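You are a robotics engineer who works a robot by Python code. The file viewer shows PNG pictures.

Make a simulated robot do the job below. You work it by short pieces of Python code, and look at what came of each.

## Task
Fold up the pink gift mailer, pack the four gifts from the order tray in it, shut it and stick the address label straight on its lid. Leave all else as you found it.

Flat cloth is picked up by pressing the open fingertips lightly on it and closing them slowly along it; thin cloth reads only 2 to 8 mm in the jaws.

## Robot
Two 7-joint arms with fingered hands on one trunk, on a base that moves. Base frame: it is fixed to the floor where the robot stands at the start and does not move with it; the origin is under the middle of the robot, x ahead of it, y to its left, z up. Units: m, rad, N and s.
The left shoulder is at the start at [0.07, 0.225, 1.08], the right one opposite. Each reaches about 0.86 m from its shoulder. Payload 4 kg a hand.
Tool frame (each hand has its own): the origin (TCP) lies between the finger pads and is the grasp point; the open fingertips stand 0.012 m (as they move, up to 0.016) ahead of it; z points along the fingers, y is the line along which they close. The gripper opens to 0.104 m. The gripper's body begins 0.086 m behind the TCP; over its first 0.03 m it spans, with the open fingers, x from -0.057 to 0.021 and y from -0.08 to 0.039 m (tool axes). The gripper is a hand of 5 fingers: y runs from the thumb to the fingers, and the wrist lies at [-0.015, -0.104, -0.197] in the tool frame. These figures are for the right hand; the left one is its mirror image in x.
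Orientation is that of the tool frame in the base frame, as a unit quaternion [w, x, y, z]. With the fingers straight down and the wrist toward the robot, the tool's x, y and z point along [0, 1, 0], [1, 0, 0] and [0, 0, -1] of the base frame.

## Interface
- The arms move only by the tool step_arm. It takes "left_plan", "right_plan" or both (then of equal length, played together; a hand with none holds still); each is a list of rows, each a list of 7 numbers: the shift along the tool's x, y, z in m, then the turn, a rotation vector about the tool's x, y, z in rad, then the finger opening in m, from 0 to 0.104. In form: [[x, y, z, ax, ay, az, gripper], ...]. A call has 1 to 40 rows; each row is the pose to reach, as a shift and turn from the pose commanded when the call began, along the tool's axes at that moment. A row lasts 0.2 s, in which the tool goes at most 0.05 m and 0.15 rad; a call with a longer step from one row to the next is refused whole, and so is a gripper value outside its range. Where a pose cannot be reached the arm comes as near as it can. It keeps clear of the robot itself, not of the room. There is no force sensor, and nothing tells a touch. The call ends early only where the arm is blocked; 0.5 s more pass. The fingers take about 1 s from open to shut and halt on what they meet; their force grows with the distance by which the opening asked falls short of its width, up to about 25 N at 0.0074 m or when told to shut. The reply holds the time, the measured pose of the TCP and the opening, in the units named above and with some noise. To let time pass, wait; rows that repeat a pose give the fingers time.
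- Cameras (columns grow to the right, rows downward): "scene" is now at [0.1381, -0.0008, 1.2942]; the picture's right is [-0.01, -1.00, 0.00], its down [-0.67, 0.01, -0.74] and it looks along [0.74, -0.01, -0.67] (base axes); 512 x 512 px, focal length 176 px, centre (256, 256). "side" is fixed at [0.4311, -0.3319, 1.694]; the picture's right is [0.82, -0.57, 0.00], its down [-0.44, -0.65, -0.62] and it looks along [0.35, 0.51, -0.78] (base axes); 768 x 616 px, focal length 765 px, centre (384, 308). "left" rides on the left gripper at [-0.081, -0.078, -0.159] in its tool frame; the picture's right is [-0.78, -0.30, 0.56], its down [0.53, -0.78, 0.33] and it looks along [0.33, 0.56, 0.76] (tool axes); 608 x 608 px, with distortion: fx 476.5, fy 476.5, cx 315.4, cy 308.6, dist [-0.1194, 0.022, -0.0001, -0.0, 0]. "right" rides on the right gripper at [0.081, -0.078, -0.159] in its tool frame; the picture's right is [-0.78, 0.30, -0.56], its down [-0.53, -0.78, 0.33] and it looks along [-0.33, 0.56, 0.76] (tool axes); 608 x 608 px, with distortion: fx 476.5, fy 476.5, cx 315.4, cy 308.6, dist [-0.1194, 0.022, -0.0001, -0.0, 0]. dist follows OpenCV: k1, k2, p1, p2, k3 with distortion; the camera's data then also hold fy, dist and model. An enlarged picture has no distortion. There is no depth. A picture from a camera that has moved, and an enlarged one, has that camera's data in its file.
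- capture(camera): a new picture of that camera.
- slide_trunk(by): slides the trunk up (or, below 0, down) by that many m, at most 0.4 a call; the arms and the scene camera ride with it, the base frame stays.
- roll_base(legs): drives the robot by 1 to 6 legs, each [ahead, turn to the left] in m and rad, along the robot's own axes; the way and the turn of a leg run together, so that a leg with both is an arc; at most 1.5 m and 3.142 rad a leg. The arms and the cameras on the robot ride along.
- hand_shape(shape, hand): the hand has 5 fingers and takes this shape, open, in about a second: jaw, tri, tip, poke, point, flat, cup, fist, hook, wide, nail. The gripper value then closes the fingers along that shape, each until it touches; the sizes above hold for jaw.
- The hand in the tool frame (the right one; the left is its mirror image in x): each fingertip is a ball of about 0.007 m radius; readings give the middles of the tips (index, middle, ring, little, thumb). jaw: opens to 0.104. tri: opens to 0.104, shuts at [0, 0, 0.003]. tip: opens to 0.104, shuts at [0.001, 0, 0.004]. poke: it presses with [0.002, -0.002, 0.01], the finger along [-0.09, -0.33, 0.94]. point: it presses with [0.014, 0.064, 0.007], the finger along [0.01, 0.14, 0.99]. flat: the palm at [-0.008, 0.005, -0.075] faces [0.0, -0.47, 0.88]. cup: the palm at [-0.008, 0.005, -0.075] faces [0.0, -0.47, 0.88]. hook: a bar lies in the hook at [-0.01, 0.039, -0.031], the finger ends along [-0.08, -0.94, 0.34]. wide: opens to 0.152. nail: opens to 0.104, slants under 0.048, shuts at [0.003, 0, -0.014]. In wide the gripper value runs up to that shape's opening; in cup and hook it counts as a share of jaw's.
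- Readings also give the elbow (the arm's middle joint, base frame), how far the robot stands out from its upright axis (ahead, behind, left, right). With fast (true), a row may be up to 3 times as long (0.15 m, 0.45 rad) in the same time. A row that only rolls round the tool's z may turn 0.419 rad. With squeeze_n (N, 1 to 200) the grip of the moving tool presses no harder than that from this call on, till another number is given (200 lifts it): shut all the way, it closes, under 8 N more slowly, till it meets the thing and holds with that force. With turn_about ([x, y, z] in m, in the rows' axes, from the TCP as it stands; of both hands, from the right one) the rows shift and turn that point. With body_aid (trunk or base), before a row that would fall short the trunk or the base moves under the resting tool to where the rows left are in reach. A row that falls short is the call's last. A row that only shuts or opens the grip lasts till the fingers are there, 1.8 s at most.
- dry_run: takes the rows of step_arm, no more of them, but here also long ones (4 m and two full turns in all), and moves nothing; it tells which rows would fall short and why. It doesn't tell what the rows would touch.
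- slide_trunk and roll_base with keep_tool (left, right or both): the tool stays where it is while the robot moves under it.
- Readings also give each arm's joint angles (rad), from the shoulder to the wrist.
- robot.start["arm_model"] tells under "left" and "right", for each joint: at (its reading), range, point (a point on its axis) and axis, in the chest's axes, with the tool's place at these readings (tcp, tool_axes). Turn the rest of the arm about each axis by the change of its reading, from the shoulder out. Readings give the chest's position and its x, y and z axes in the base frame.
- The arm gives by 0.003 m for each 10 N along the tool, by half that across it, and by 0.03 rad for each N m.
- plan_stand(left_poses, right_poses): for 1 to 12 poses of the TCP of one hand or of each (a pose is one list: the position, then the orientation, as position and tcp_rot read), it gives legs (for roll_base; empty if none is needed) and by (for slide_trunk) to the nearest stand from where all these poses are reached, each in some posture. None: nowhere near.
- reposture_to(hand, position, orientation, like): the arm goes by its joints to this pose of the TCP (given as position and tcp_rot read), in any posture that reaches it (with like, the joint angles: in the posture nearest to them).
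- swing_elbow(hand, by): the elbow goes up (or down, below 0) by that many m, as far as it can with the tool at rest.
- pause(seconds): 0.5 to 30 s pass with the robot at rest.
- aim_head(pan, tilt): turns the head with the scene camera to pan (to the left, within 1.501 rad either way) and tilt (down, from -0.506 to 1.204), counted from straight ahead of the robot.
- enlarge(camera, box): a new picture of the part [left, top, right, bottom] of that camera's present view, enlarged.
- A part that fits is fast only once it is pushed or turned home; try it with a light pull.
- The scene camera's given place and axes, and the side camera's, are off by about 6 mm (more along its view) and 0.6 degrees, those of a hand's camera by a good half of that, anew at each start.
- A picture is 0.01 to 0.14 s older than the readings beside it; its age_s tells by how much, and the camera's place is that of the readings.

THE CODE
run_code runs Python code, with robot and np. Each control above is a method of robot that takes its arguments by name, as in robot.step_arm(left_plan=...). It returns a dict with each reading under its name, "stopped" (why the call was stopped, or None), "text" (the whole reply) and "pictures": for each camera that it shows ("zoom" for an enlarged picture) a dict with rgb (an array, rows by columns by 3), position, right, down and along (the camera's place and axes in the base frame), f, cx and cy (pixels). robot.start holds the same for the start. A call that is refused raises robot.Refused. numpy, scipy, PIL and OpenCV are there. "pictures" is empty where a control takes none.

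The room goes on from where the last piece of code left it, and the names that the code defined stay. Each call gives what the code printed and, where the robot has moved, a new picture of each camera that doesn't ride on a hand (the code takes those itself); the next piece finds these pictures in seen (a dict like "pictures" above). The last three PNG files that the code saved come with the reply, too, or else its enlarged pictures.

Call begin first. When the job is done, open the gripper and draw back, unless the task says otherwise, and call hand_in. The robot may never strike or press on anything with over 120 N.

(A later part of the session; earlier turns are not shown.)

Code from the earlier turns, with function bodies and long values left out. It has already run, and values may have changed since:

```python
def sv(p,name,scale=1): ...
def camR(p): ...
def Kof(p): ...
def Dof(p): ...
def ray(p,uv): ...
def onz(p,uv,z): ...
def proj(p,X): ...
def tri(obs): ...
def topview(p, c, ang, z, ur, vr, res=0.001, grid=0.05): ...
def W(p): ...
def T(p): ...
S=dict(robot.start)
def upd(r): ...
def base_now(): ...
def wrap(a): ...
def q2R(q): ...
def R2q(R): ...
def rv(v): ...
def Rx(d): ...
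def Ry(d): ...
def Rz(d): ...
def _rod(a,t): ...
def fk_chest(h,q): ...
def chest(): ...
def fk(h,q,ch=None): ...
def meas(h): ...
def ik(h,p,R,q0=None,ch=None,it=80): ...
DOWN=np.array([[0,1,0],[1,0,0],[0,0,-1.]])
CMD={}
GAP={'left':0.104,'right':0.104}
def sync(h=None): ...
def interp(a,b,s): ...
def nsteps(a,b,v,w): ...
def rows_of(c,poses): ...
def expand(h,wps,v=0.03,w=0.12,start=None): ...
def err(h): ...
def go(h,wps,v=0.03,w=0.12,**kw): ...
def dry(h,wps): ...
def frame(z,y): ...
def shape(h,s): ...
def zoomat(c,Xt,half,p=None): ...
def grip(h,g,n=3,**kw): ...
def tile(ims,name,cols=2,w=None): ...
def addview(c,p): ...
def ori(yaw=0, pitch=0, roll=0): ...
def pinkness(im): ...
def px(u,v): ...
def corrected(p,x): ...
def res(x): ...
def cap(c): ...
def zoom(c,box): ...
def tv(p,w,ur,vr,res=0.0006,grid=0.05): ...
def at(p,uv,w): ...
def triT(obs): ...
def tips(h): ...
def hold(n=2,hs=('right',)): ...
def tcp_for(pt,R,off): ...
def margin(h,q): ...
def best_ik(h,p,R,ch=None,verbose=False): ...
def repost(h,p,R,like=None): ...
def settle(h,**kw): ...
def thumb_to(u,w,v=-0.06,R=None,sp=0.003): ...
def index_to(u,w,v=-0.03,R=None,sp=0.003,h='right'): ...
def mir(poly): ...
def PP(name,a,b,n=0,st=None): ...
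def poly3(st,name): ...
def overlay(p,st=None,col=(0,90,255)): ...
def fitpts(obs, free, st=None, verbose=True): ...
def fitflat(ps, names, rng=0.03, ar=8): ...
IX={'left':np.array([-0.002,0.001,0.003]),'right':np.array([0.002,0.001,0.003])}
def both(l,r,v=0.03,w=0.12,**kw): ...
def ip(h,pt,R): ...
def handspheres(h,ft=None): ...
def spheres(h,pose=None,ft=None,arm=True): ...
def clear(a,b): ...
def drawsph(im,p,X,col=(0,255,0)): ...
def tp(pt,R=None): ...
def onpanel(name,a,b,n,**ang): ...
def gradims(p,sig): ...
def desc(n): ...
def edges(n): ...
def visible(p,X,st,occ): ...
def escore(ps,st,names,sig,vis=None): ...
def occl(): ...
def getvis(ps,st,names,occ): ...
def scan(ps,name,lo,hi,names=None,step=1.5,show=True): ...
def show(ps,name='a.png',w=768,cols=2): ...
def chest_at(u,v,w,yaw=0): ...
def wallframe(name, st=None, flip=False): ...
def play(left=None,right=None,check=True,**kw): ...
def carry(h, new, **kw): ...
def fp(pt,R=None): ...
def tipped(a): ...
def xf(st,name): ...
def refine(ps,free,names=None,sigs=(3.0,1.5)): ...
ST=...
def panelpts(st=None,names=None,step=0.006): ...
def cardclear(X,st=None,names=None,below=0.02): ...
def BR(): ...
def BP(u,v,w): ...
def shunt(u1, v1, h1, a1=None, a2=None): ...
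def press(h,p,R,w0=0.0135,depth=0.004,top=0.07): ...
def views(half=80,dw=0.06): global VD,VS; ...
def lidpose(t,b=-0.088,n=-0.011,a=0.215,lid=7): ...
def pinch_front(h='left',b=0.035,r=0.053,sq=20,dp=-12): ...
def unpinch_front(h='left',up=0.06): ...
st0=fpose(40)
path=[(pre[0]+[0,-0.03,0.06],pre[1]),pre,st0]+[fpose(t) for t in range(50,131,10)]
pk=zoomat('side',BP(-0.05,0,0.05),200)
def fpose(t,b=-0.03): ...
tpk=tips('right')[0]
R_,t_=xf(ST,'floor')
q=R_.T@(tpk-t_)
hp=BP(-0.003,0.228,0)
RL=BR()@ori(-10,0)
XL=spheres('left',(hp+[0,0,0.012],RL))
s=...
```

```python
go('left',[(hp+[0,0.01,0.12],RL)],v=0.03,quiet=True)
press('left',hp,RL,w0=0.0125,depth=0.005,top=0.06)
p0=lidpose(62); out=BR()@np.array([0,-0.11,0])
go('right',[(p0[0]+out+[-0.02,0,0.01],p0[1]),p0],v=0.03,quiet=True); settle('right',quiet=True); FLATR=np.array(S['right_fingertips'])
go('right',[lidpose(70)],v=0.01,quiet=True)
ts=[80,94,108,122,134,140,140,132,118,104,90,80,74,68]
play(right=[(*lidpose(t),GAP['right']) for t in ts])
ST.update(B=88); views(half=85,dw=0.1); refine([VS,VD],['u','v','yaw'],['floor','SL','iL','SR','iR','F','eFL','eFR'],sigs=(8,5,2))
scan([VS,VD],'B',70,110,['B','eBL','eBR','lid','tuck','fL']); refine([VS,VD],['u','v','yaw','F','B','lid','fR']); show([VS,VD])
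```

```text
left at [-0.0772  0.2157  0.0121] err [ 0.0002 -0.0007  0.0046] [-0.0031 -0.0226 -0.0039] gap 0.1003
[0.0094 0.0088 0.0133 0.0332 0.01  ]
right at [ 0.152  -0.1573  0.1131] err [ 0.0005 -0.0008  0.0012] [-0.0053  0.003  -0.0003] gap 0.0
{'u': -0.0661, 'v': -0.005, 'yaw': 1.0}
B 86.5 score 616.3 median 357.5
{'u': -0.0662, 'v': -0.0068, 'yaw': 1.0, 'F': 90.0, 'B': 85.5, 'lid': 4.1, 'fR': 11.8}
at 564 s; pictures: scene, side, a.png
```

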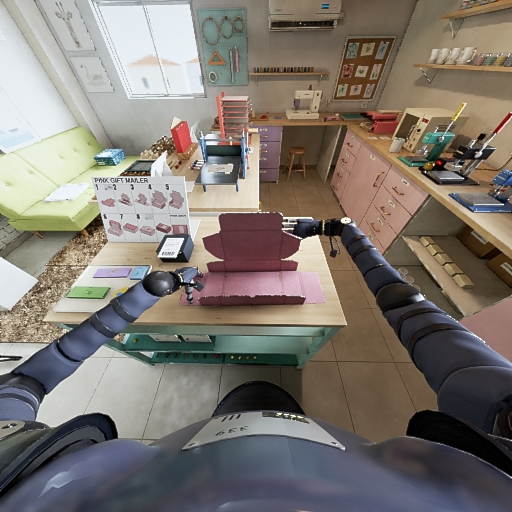

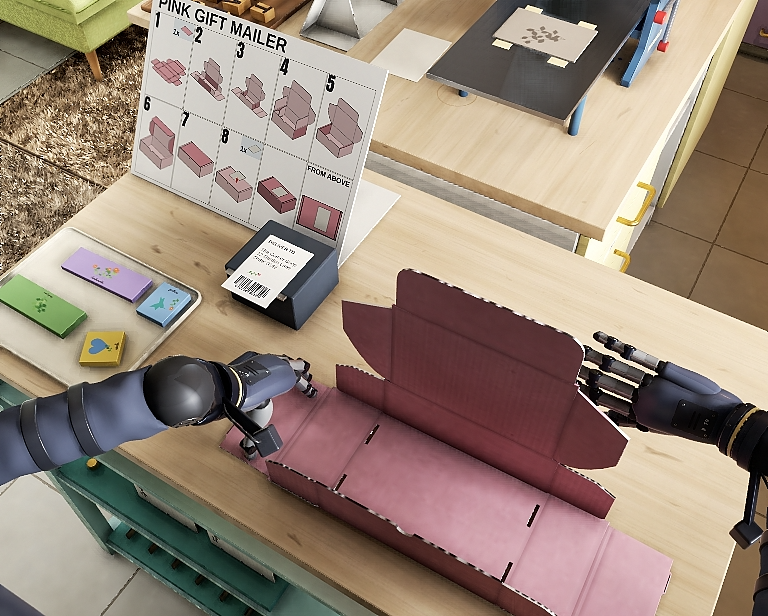

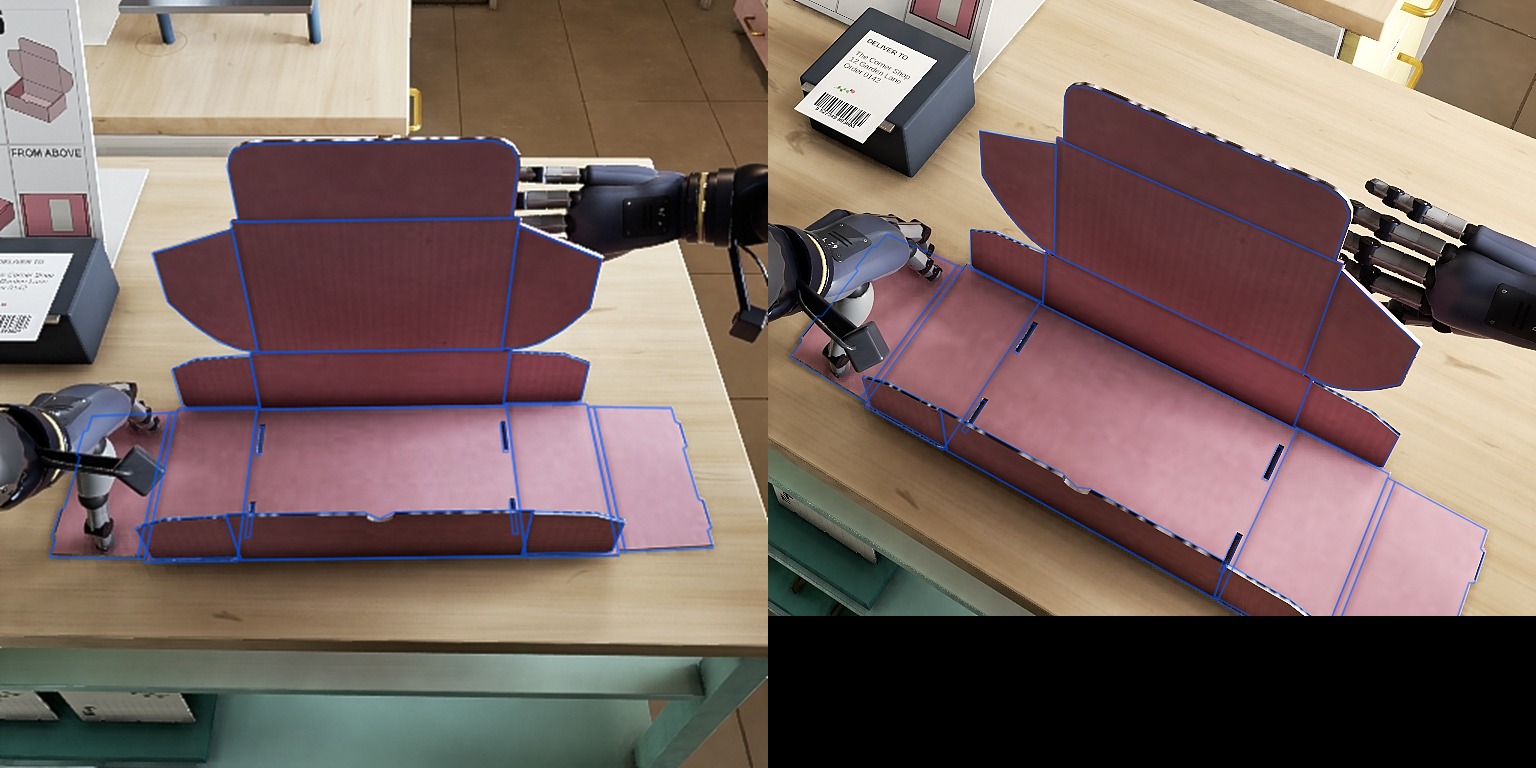

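```python
go('right',[lidpose(74)],v=0.01,quiet=True)
ts=[86,100,114,128,139,145,145,137,123,109,95,85,79,73]
s=dict(ST);s.update(B=143,lid=8,fR=15); print(cardclear(spheres('left'),s,['B','lid','tuck','fL','eBL'],below=0.03),cardclear(spheres('right',lidpose(145)),s,['F','eFR','eBR','SR','iR'],below=0.04))
play(right=[(*lidpose(t),GAP['right']) for t in ts])
ST.update(B=88,yaw=-2.5,u=ST['u']-0.01); views(half=85,dw=0.1); refine([VS,VD],['u','v','yaw'],['floor','SL','iL','SR','iR','F','eFL','eFR'],sigs=(8,5,2))
scan([VS,VD],'B',70,110,['B','eBL','eBR','lid','tuck','fL']); refine([VS,VD],['u','v','yaw','F','B','lid','fR']); show([VS,VD])
```

```text
{'eBL': (0.013, 7)} {'F': (0.033, 10), 'eFR': (0.038, 75), 'eBR': (0.016, 70)}
right at [ 0.1225 -0.1632  0.1155] err [ 0.0005  0.0007 -0.0007] [-0.0062  0.0041  0.0027] gap 0.0
{'u': -0.0741, 'v': -0.0094, 'yaw': -0.7}
B 92.5 score 583.5 median 359.7
{'u': -0.0742, 'v': -0.0089, 'yaw': -0.6, 'F': 90.1, 'B': 93.2, 'lid': 3.0, 'fR': 14.5}
at 573 s; pictures: scene, side, a.png
```

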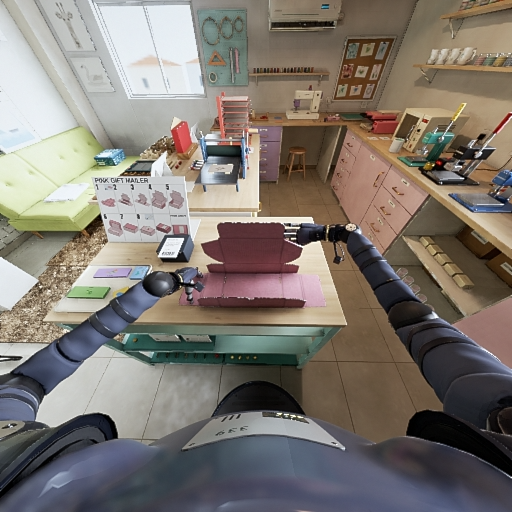

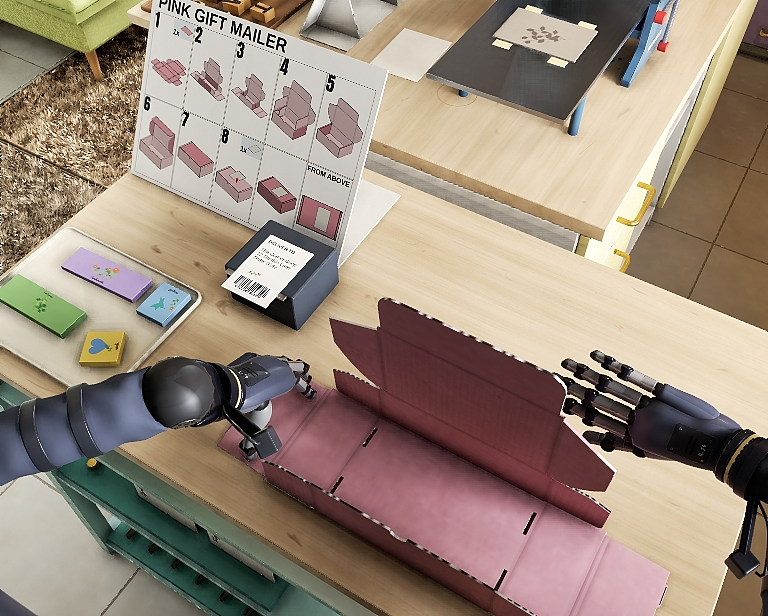

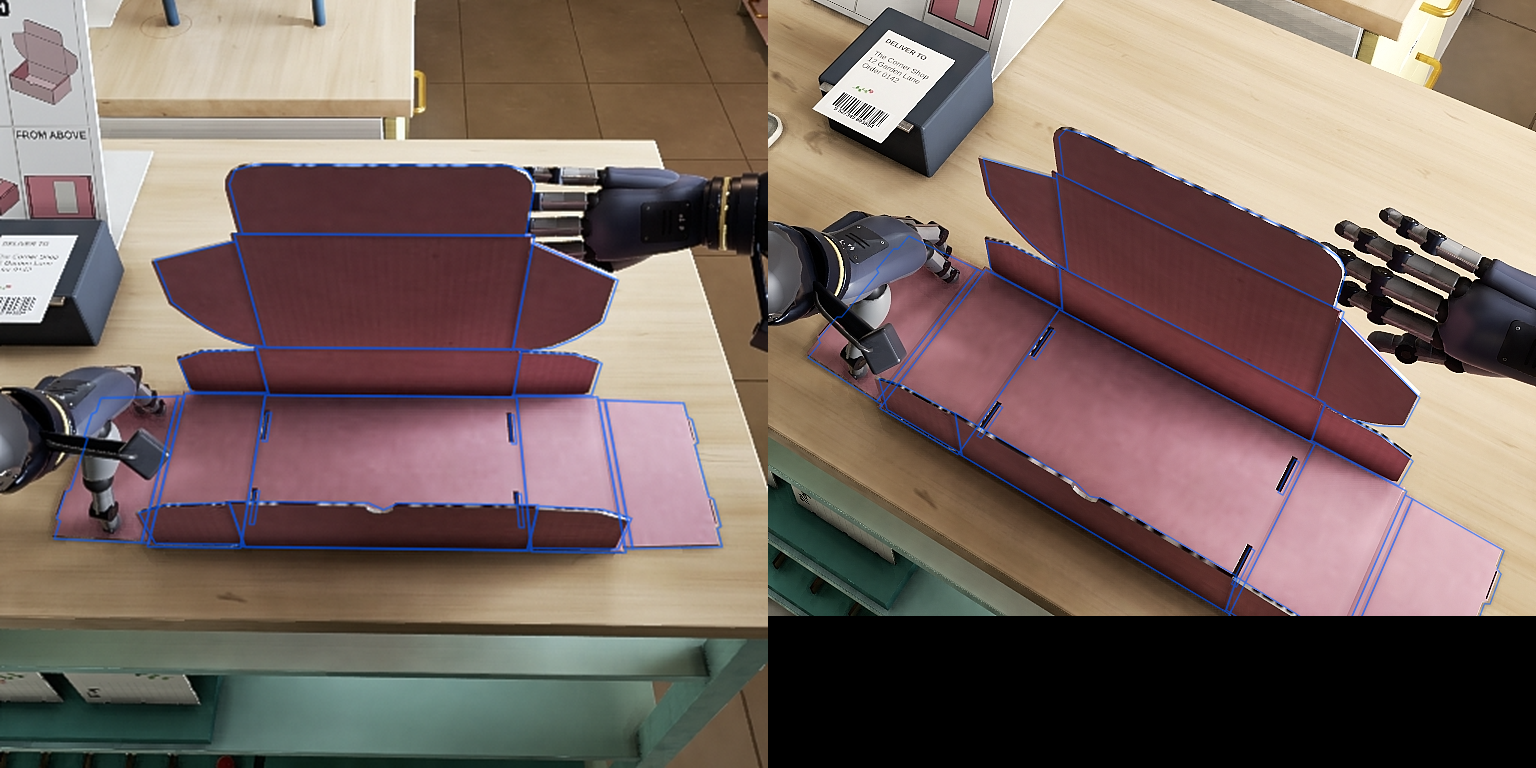

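```python
def frontpose(t,a=0.255,b=-0.085):
    R=BR()@Rz(62)@Rx(10)@Ry(-20)@DOWN
    return (tcp_for(onpanel('lid',a,b,0.008,B=t,lid=-3),R,FLATR[1]),R)
for t in(104,90,72):
    s=dict(ST);s.update(B=min(t,93),lid=(3 if t>93 else -3)); X=spheres('right',frontpose(t)); print(t,cardclear(X,s,below=0.02))
o=BR()@np.array([0,-0.13,0])
go('right',[(CMD['right'][0]+o+[-0.01,0,0],None)],v=0.03,quiet=True)
p1=frontpose(112)
go('right',[(p1[0]+o,p1[1]),p1],v=0.03,quiet=True)
go('right',[frontpose(t) for t in(104,96,88,80,72,80,88,96,104)],v=0.02,quiet=True)
views(half=85,dw=0.1); refine([VS,VD],['u','v','yaw'],['floor','SL','iL','SR','iR','F','eFL','eFR'],sigs=(5,2))
scan([VS,VD],'B',70,110,['B','eBL','eBR','lid','tuck','fL']); refine([VS,VD],['u','v','yaw','F','B','lid','fR']); show([VS,VD])
```

```text
104 {'lid': (0.009, 42), 'fR': (-0.006, 58)}
90 {'lid': (-0.003, 41), 'fR': (-0.007, 39)}
72 {'lid': (-0.003, 41), 'fR': (-0.008, 39)}
{'u': -0.0744, 'v': -0.0096, 'yaw': -0.8}
B 74.5 score 494.1 median 314.4
{'u': -0.0742, 'v': -0.0057, 'yaw': -0.7, 'F': 89.9, 'B': 75.7, 'lid': 1.1, 'fR': 10.3}
at 588 s; pictures: scene, side, a.png
```

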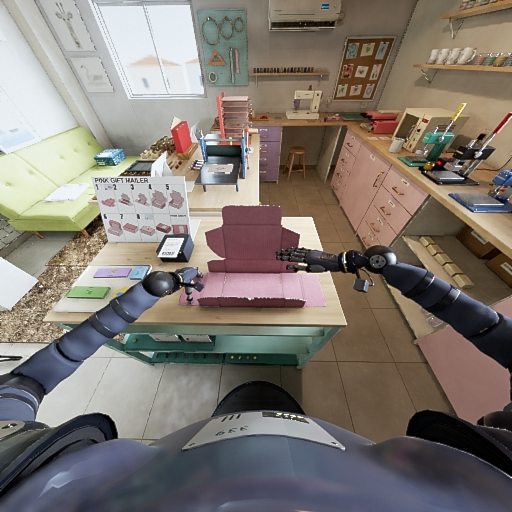

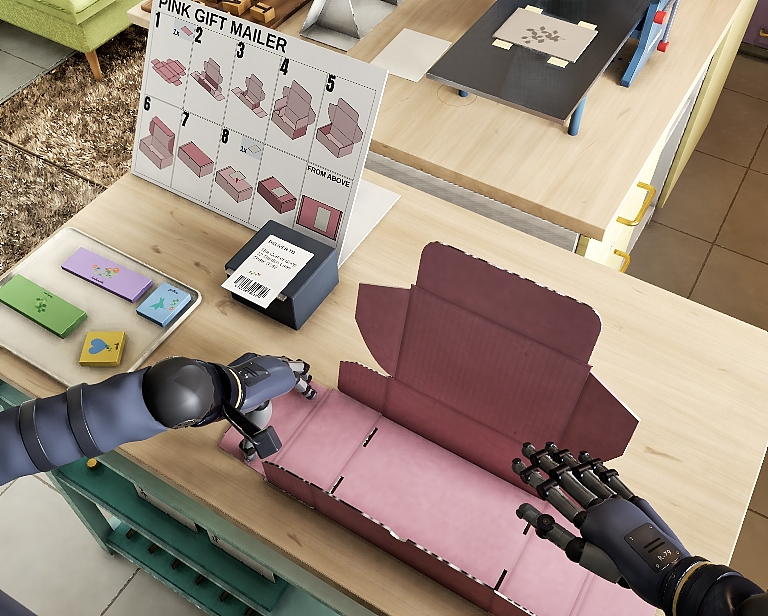

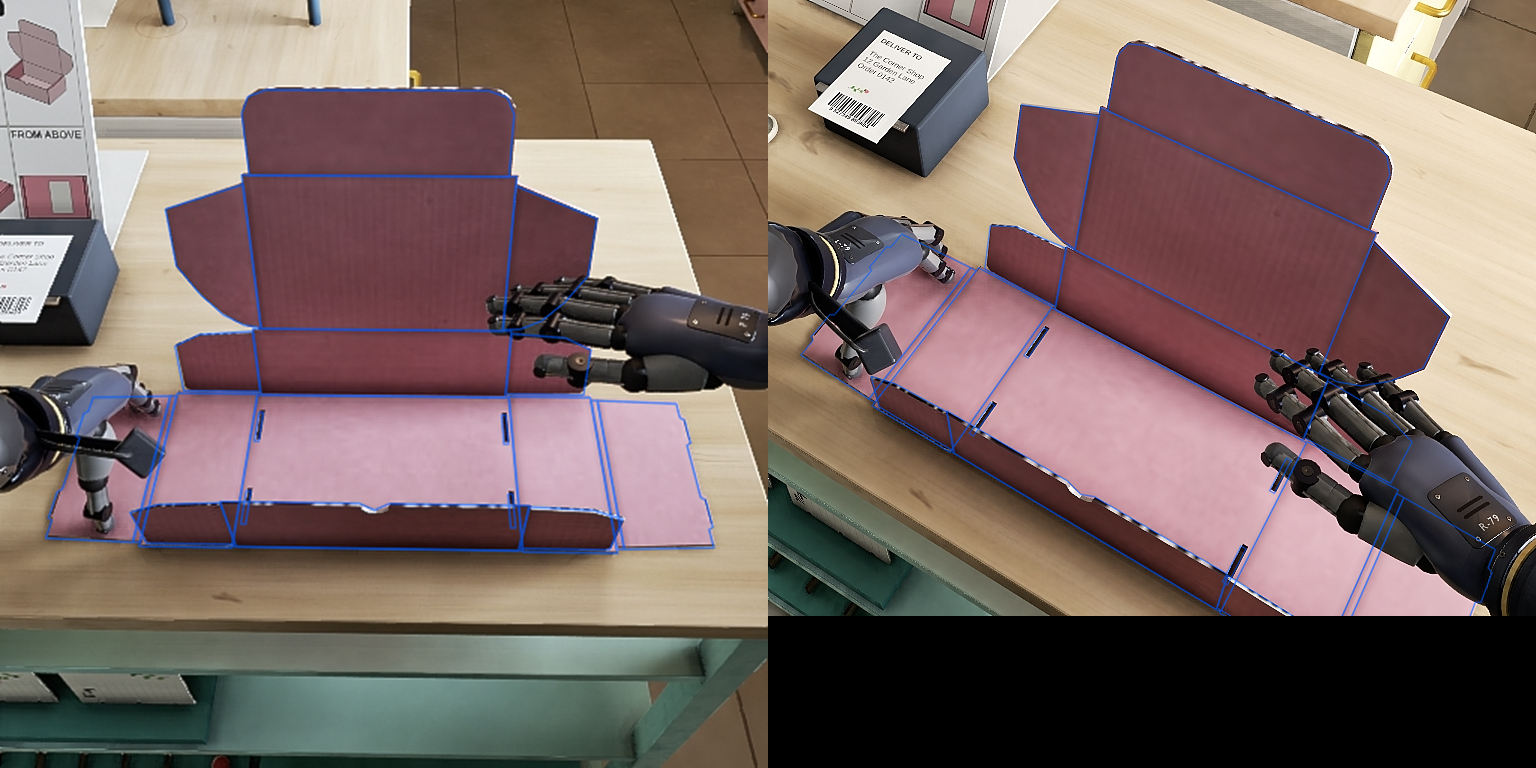

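```python
go('right',[(CMD['right'][0]+BR()@np.array([-0.02,-0.14,0.02]),None)],v=0.03,quiet=True)
shape('right','poke'); GAP['right']=0.0; hold(3)
go('left',[(CMD['left'][0]+[0,0,0.02],None)],v=0.008,quiet=True)
RL=BR()@ori(-88,0); hp=BP(-0.014,0.035,0)
go('left',[(CMD['left'][0]+[-0.01,0,0.11],None),(hp+[-0.01,0.08,0.125],RL,0.085),(hp+[0,0,0.115],RL)],v=0.03,quiet=True)
press('left',hp,RL,w0=0.014,depth=0.006,top=0.06)
views(half=85,dw=0.1); refine([VS,VD],['u','v','yaw','F','B'])
def earpose(h,ear,t,hgt=0.036,r=0.056,wall=91):
    sg=1 if h=='left' else -1; back=ear[1]=='B'
    a=(0.076+hgt)*(1 if back else -1)
    pt=onpanel(ear,a,sg*(0.115+r),-0.010,**{ear:t,('B' if back else 'F'):wall})
    yaw=np.interp(t,[-25,130],[88,75] if back else [50,85]); pit=np.interp(t,[-25,130],[50,45])
    return ip(h,pt,BR()@ori(-sg*yaw,pit))
XL=spheres('left')
for ear in('eFR','eBR'):
  for t in(-25,0,45,90,132):
    s=dict(ST);s[ear]=max(t,0); s['B']=91 if(ear=='eBR' and t>=0) else s['B']; ps_=earpose('right',ear,t); X=spheres('right',ps_)
    print(ear,t,cardclear(X,s,below=0.012),round(clear(XL,X),3),round((X[:,2]-X[:,3]).min(),3),round(ik('right',*ps_)[1],4))
s=dict(ST);s['B']=94;s['lid']=3;print(cardclear(XL,s,['B','lid','tuck','fL','F']))
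```

```text
left at [-0.0871  0.0297  0.0131] err [0.0006 0.0002 0.0051] [-0.0094 -0.0062  0.0083] gap 0.0834
[0.0091 0.0103 0.0139 0.0296 0.0098]
{'u': -0.0739, 'v': -0.0059, 'yaw': -0.6, 'F': 89.9, 'B': 75.8}
eFR -25 {} 0.162 0.034 0.0
eFR 0 {'eFR': (-0.0, 10)} 0.159 0.034 0.0
eFR 45 {'eFR': (-0.0, 10)} 0.135 0.033 0.0
eFR 90 {'eFR': (-0.0, 10)} 0.094 0.033 0.0001
eFR 132 {'eFR': (0.0, 10)} 0.058 0.033 0.0002
eBR -25 {'eBR': (0.003, 6)} 0.153 0.034 0.0001
eBR 0 {'eBR': (-0.003, 7)} 0.153 0.034 0.0
eBR 45 {'eBR': (0.0, 9), 'fR': (0.009, 20)} 0.135 0.033 0.0
eBR 90 {'eBR': (0.0, 10), 'fR': (0.001, 52)} 0.094 0.033 0.0
eBR 132 {'lid': (0.009, 52), 'eBR': (0.001, 10), 'fR': (-0.006, 59)} 0.057 0.033 0.0
{'fL': (0.017, 78)}
at 605 s; pictures: scene, side, 855_zoom.png, 857_zoom.png
```

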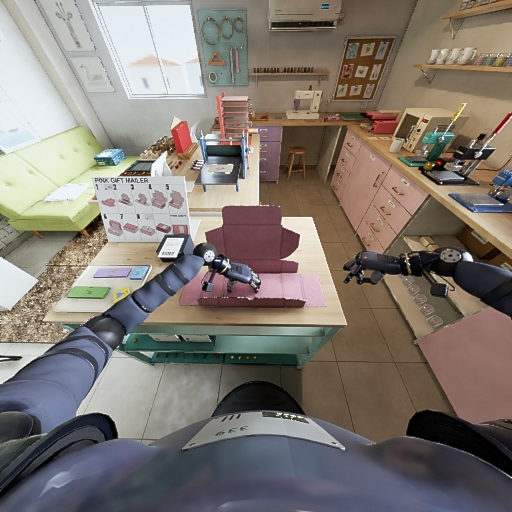

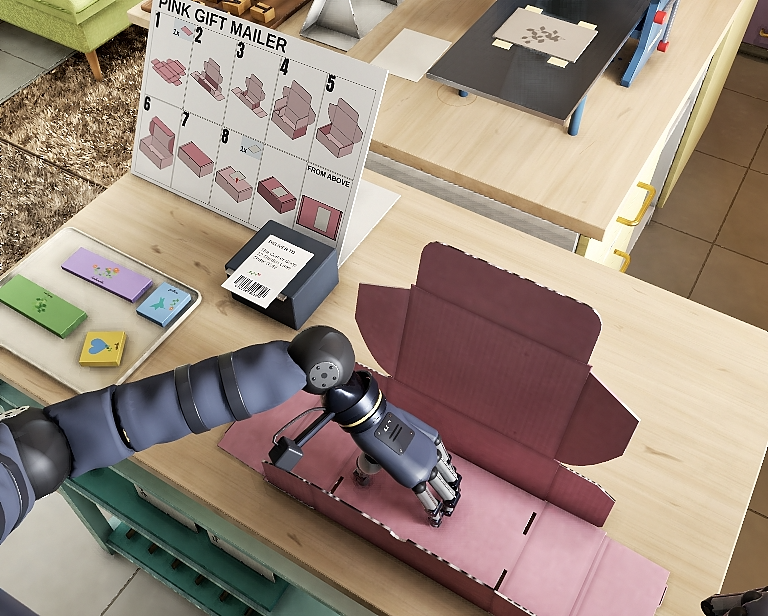

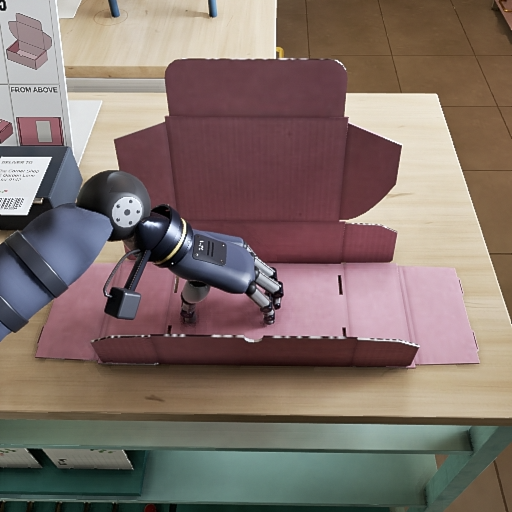

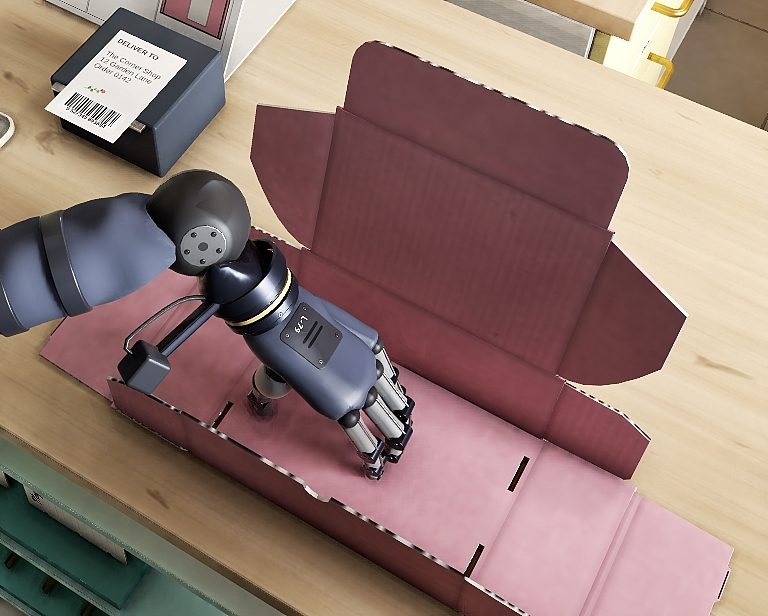

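```python
def earpose(h,ear,t,hgt=0.036,r=0.056,wall=91):
    sg=1 if h=='left' else -1; back=ear[1]=='B'
    a=(0.076+hgt)*(1 if back else -1)
    pt=onpanel(ear,a,sg*(0.115+r),-0.010,**{ear:t,('B' if back else 'F'):wall})
    yaw=np.interp(t,[-25,20,130],[92,88,55] if back else [50,55,85]); pit=np.interp(t,[-25,130],[50,45])
    return ip(h,pt,BR()@ori(-sg*yaw,pit))
def foldear(h,ear,peak=132,t0=-22,back_to=55,first=True):
    sg=1 if h=='left' else -1
    if first:
        p0=earpose(h,ear,t0); o=BR()@np.array([0,sg*0.05,0.02])
        go(h,[(p0[0]+o+[0,0,0.04],p0[1]),(p0[0]+o,p0[1])],v=0.035,quiet=True); settle(h,quiet=True); IX[h]=np.array(S[h+'_fingertips'][0])
        go(h,[earpose(h,ear,t0)],v=0.02,quiet=True)
    ts=list(np.arange(t0+12,peak,12))+[peak,peak]
    play(**{h:[(*earpose(h,ear,t),0.0) for t in ts]},quiet=True); tpk=tips(h)[0]
    pk=zoomat('scene',BP(0,sg*0.12,0.04),45)
    play(**{h:[(*earpose(h,ear,t),0.0) for t in np.arange(peak-12,back_to-1,-12)]},quiet=True)
    wall=ear[1]; ST[ear]=85
    views(half=70,dw=0.07); ph=cap(h)
    refine([VS,VD],['u','v','yaw'],['floor','SL','iL','SR','iR'],sigs=(4,2))
    if wall=='B': scan([VS,VD],'B',70,100,['B','lid','tuck','fL'])
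    scan([VS,VD,ph],ear,40,120); refine([VS,VD,ph],['u','v','yaw','F','B','lid',ear])
    tile([overlay(VS),overlay(VD),pk,overlay(ph)],'a.png',w=768)
foldear('right','eFR')
```

```text
{'u': -0.0733, 'v': -0.0053, 'yaw': -0.5}
eFR 89.5 score 107.9 median 64.8
{'u': -0.0746, 'v': -0.0059, 'yaw': -0.6, 'F': 87.9, 'B': 75.5, 'lid': 1.1, 'eFR': 89.7}
at 616 s; pictures: scene, side, a.png
```

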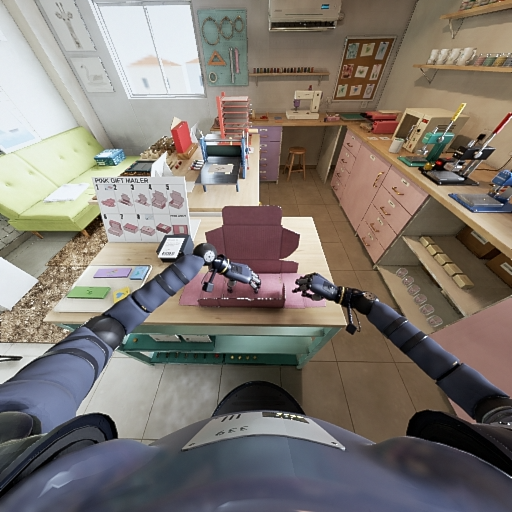

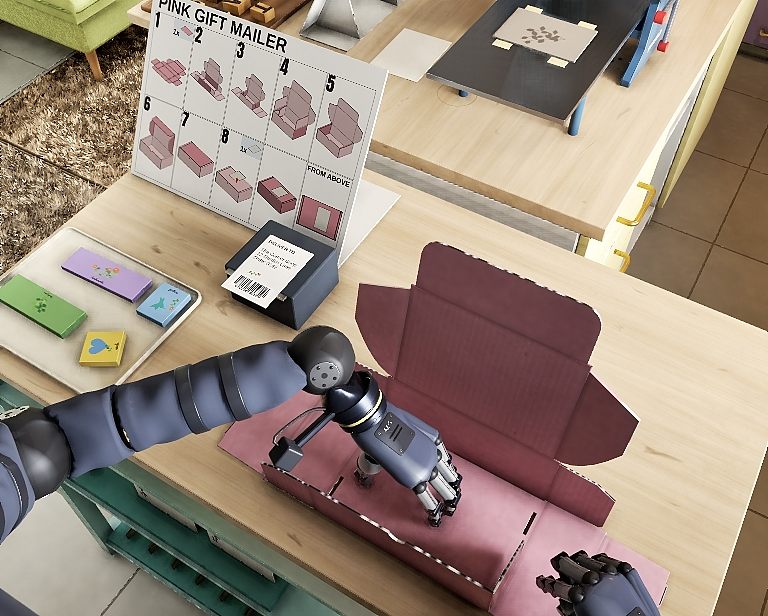

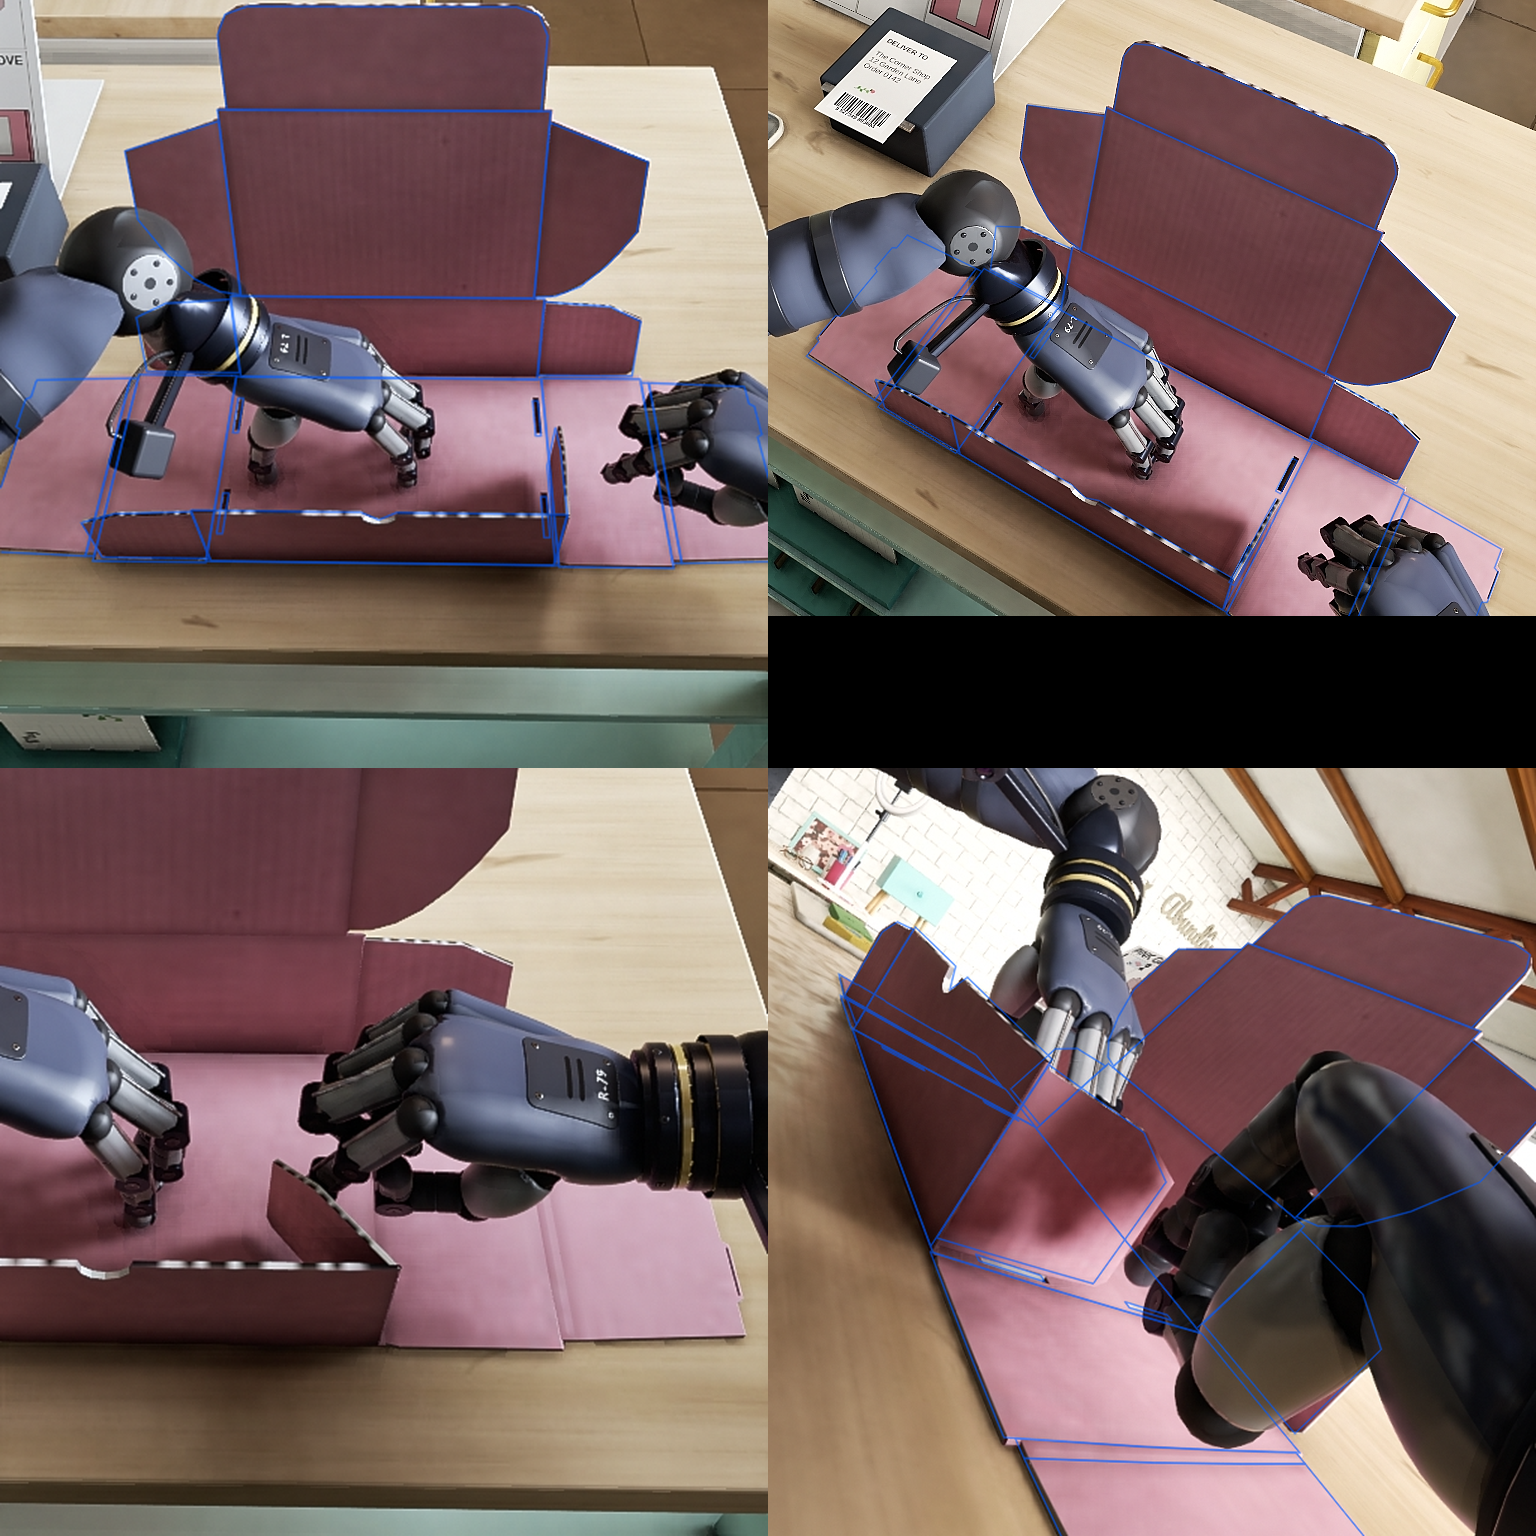

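```python
go('right',[(CMD['right'][0]+BR()@np.array([0,-0.05,0.03]),None)],v=0.025,quiet=True)
for t in(60,90,128):
    s=dict(ST);s.update(eBR=t,B=91); print(t,cardclear(spheres('right',earpose('right','eBR',t)),s,below=0.012))
foldear('right','eBR',peak=129,t0=-30)
```

```text
60 {'eBR': (0.001, 10)}
90 {'eBR': (0.001, 10), 'fR': (0.012, 52)}
128 {'eFR': (-0.0, 74), 'eBR': (0.001, 10), 'fR': (0.01, 52)}
right hand would fall short: row 6, 7 (row 6: joint 4 at its end (1 is at the shoulder); short by 0.017 m and 0.0 rad; the last pose is in reach with the trunk moved by -0.05 m; with body_aid the robot looks for a place from which the rows are in reach)
Traceback (most recent call last):
  File "code82", line 5, in <module>
    foldear('right','eBR',peak=129,t0=-30)
    ~~~~~~~^^^^^^^^^^^^^^^^^^^^^^^^^^^^^^^
  File "code81", line 12, in foldear
    go(h,[(p0[0]+o+[0,0,0.04],p0[1]),(p0[0]+o,p0[1])],v=0.035,quiet=True); settle(h,quiet=True); IX[h]=np.array(S[h+'_fingertips'][0])
    ~~^^^^^^^^^^^^^^^^^^^^^^^^^^^^^^^^^^^^^^^^^^^^^^^^^^^^^^^^^^^^^^^^^^^
  File "code10", line 91, in go
    def go(h,wps,v=0.03,w=0.12,**kw): return play(**{h:expand(h,wps,v,w)},**kw)
                                             ~~~~^^^^^^^^^^^^^^^^^^^^^^^^^^^^^^
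  File "code39", line 13, in play
    print(t.split('\n')[0]); raise RuntimeError('dry run falls short; nothing moved')
                             ^^^^^^^^^^^^^^^^^^^^^^^^^^^^^^^^^^^^^^^^^^^^^^^^^^^^^^^^
RuntimeError: dry run falls short; nothing moved
at 617 s; pictures: scene, side
```

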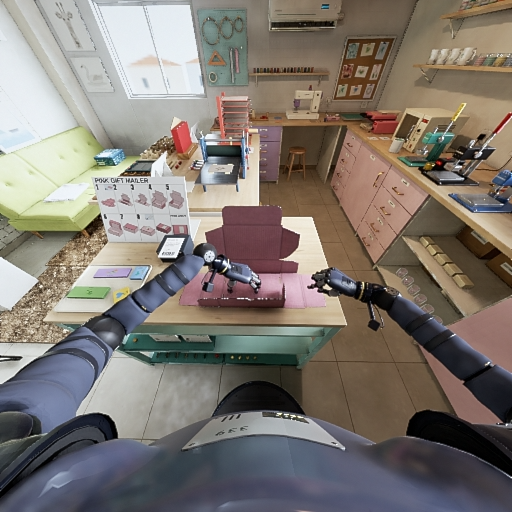

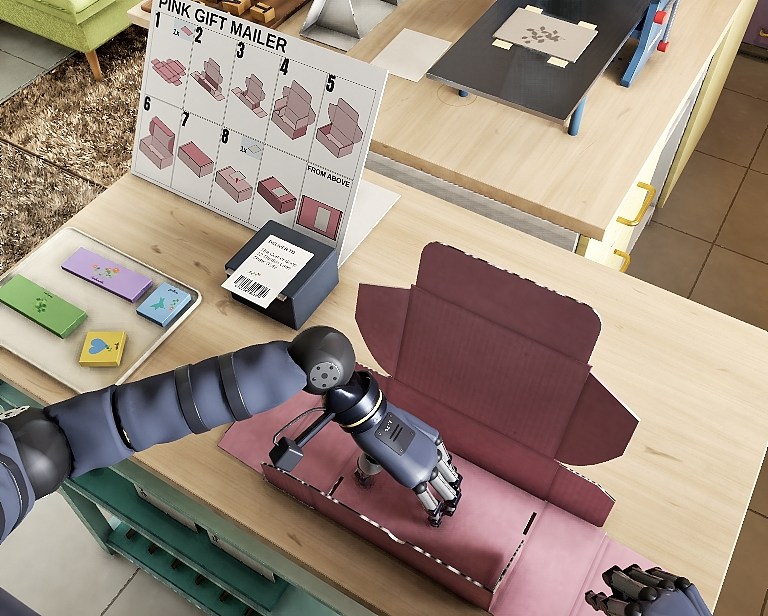

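```python
go('left',[([hp[0],hp[1],0.022],RL)],v=0.006,quiet=True)
upd(robot.slide_trunk(by=-0.06,keep_tool='both')); sync(); print(chest()[0])
press('left',hp,RL,w0=0.014,depth=0.006,top=0.03)
def earpose(h,ear,t,hgt=0.036,r=0.056,wall=91):
    sg=1 if h=='left' else -1; back=ear[1]=='B'
    a=(0.076+hgt)*(1 if back else -1)
    pt=onpanel(ear,a,sg*(0.115+r),-0.010,**{ear:t,('B' if back else 'F'):wall})
    yaw=np.interp(t,[-25,20,130],[90,88,63] if back else [50,55,85]); pit=np.interp(t,[-25,130],[48,43])
    return ip(h,pt,BR()@ori(-sg*yaw,pit))
foldear('right','eBR',peak=129,t0=-28)
```

```text
[-0.572  -0.0335  0.3481]
left at [-0.0878  0.0257  0.014 ] err [-0.0001 -0.0037  0.006 ] [-0.0103 -0.0101 -0.0038] gap 0.0842
[0.0111 0.0117 0.0149 0.0308 0.0106]
{'u': -0.0725, 'v': -0.0062, 'yaw': -0.5}
B 86.5 score 330.0 median 155.8
eBR 83.5 score 112.8 median 62.3
{'u': -0.0739, 'v': -0.0062, 'yaw': -0.5, 'F': 88.4, 'B': 85.2, 'lid': 1.6, 'eBR': 83.1}
at 633 s; pictures: scene, side, a.png
```

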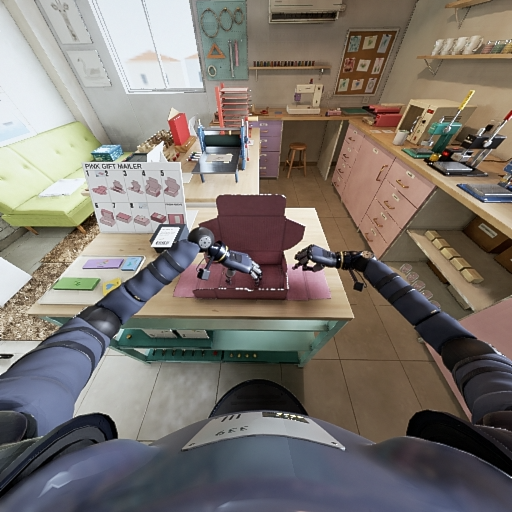

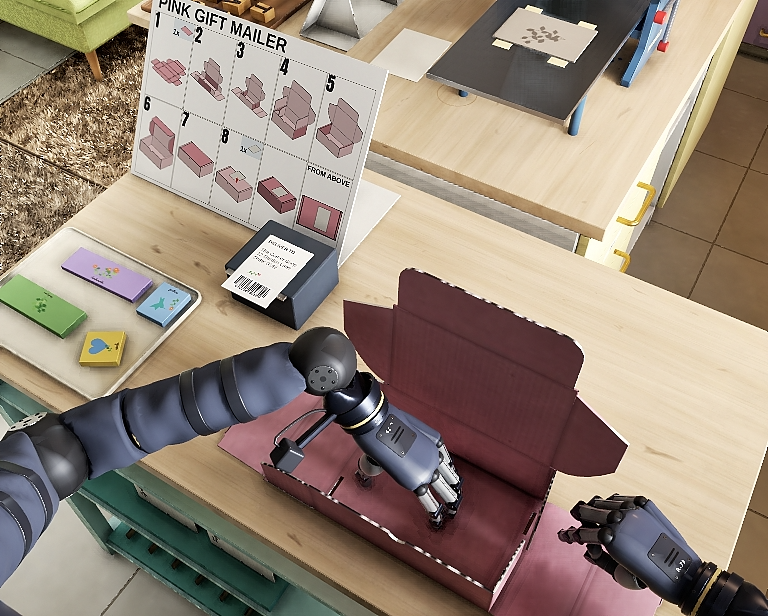

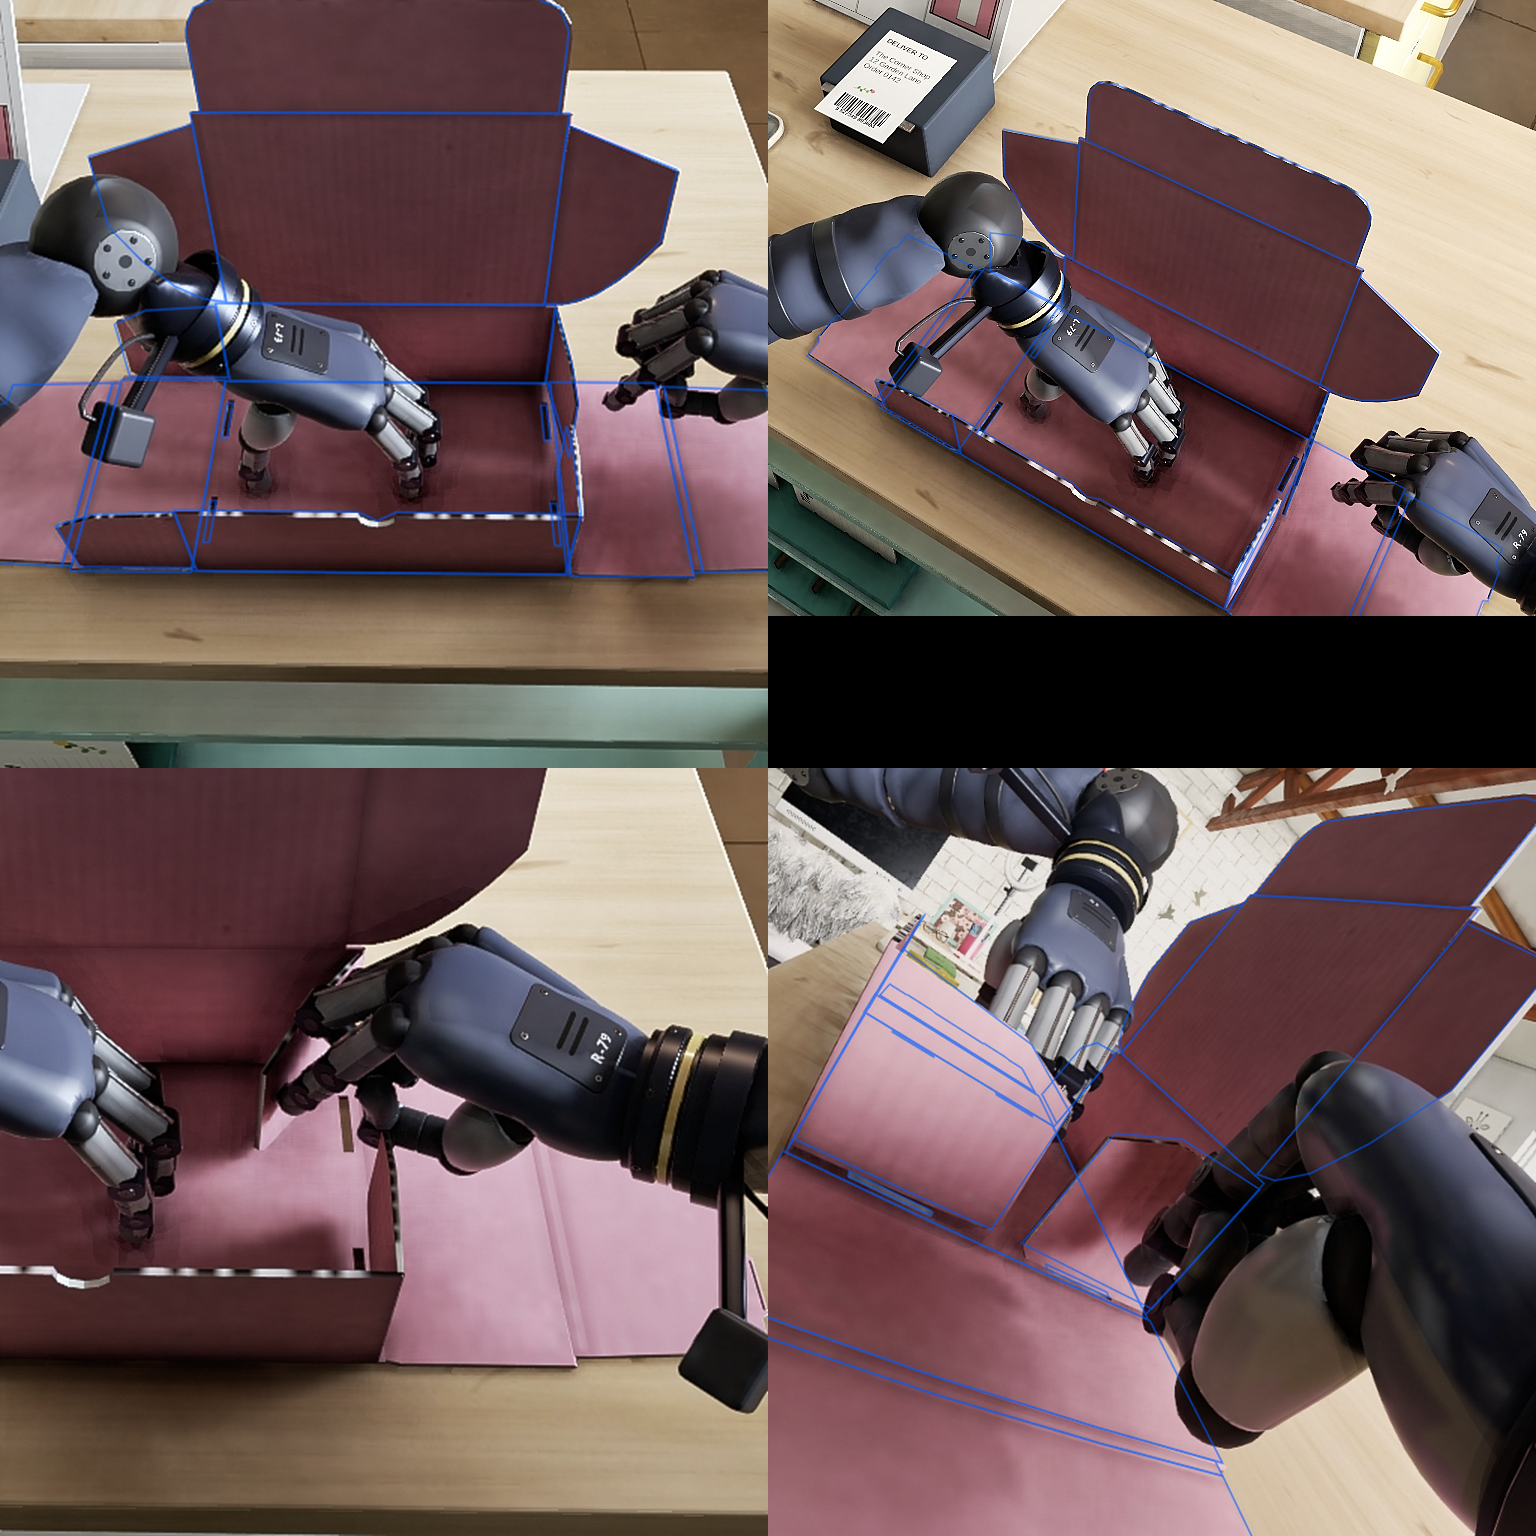

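```python
go('right',[(CMD['right'][0]+BR()@np.array([0,-0.05,0.04]),None)],v=0.025,quiet=True)
go('left',[(CMD['left'][0]+[0,0,0.02],None)],v=0.008,quiet=True)
go('left',[(CMD['left'][0]+[-0.005,0,0.1],None),([-0.14,0.2,0.16],ori(-45,15))],v=0.03,quiet=True)
shape('left','poke'); GAP['left']=0.0
upd(robot.slide_trunk(by=0.08)); sync()
upd(robot.roll_base(legs=[[-0.07,0]])); sync(); print(base_now(),chest()[0])
DZ1=zoomat('side',[0.1,0.34,0.06],90); DZ2=zoomat('scene',[0.1,0.34,0.06],30)
sv(DZ1,'a.png'); sv(DZ2,'b.png',1.5)
```

```text
(np.float64(-0.6433266556635387), np.float64(-0.037382671289873555), np.float64(0.011394333261389278)) [-0.6371 -0.0333  0.4271]
at 643 s; pictures: scene, side, a.png, b.png
```

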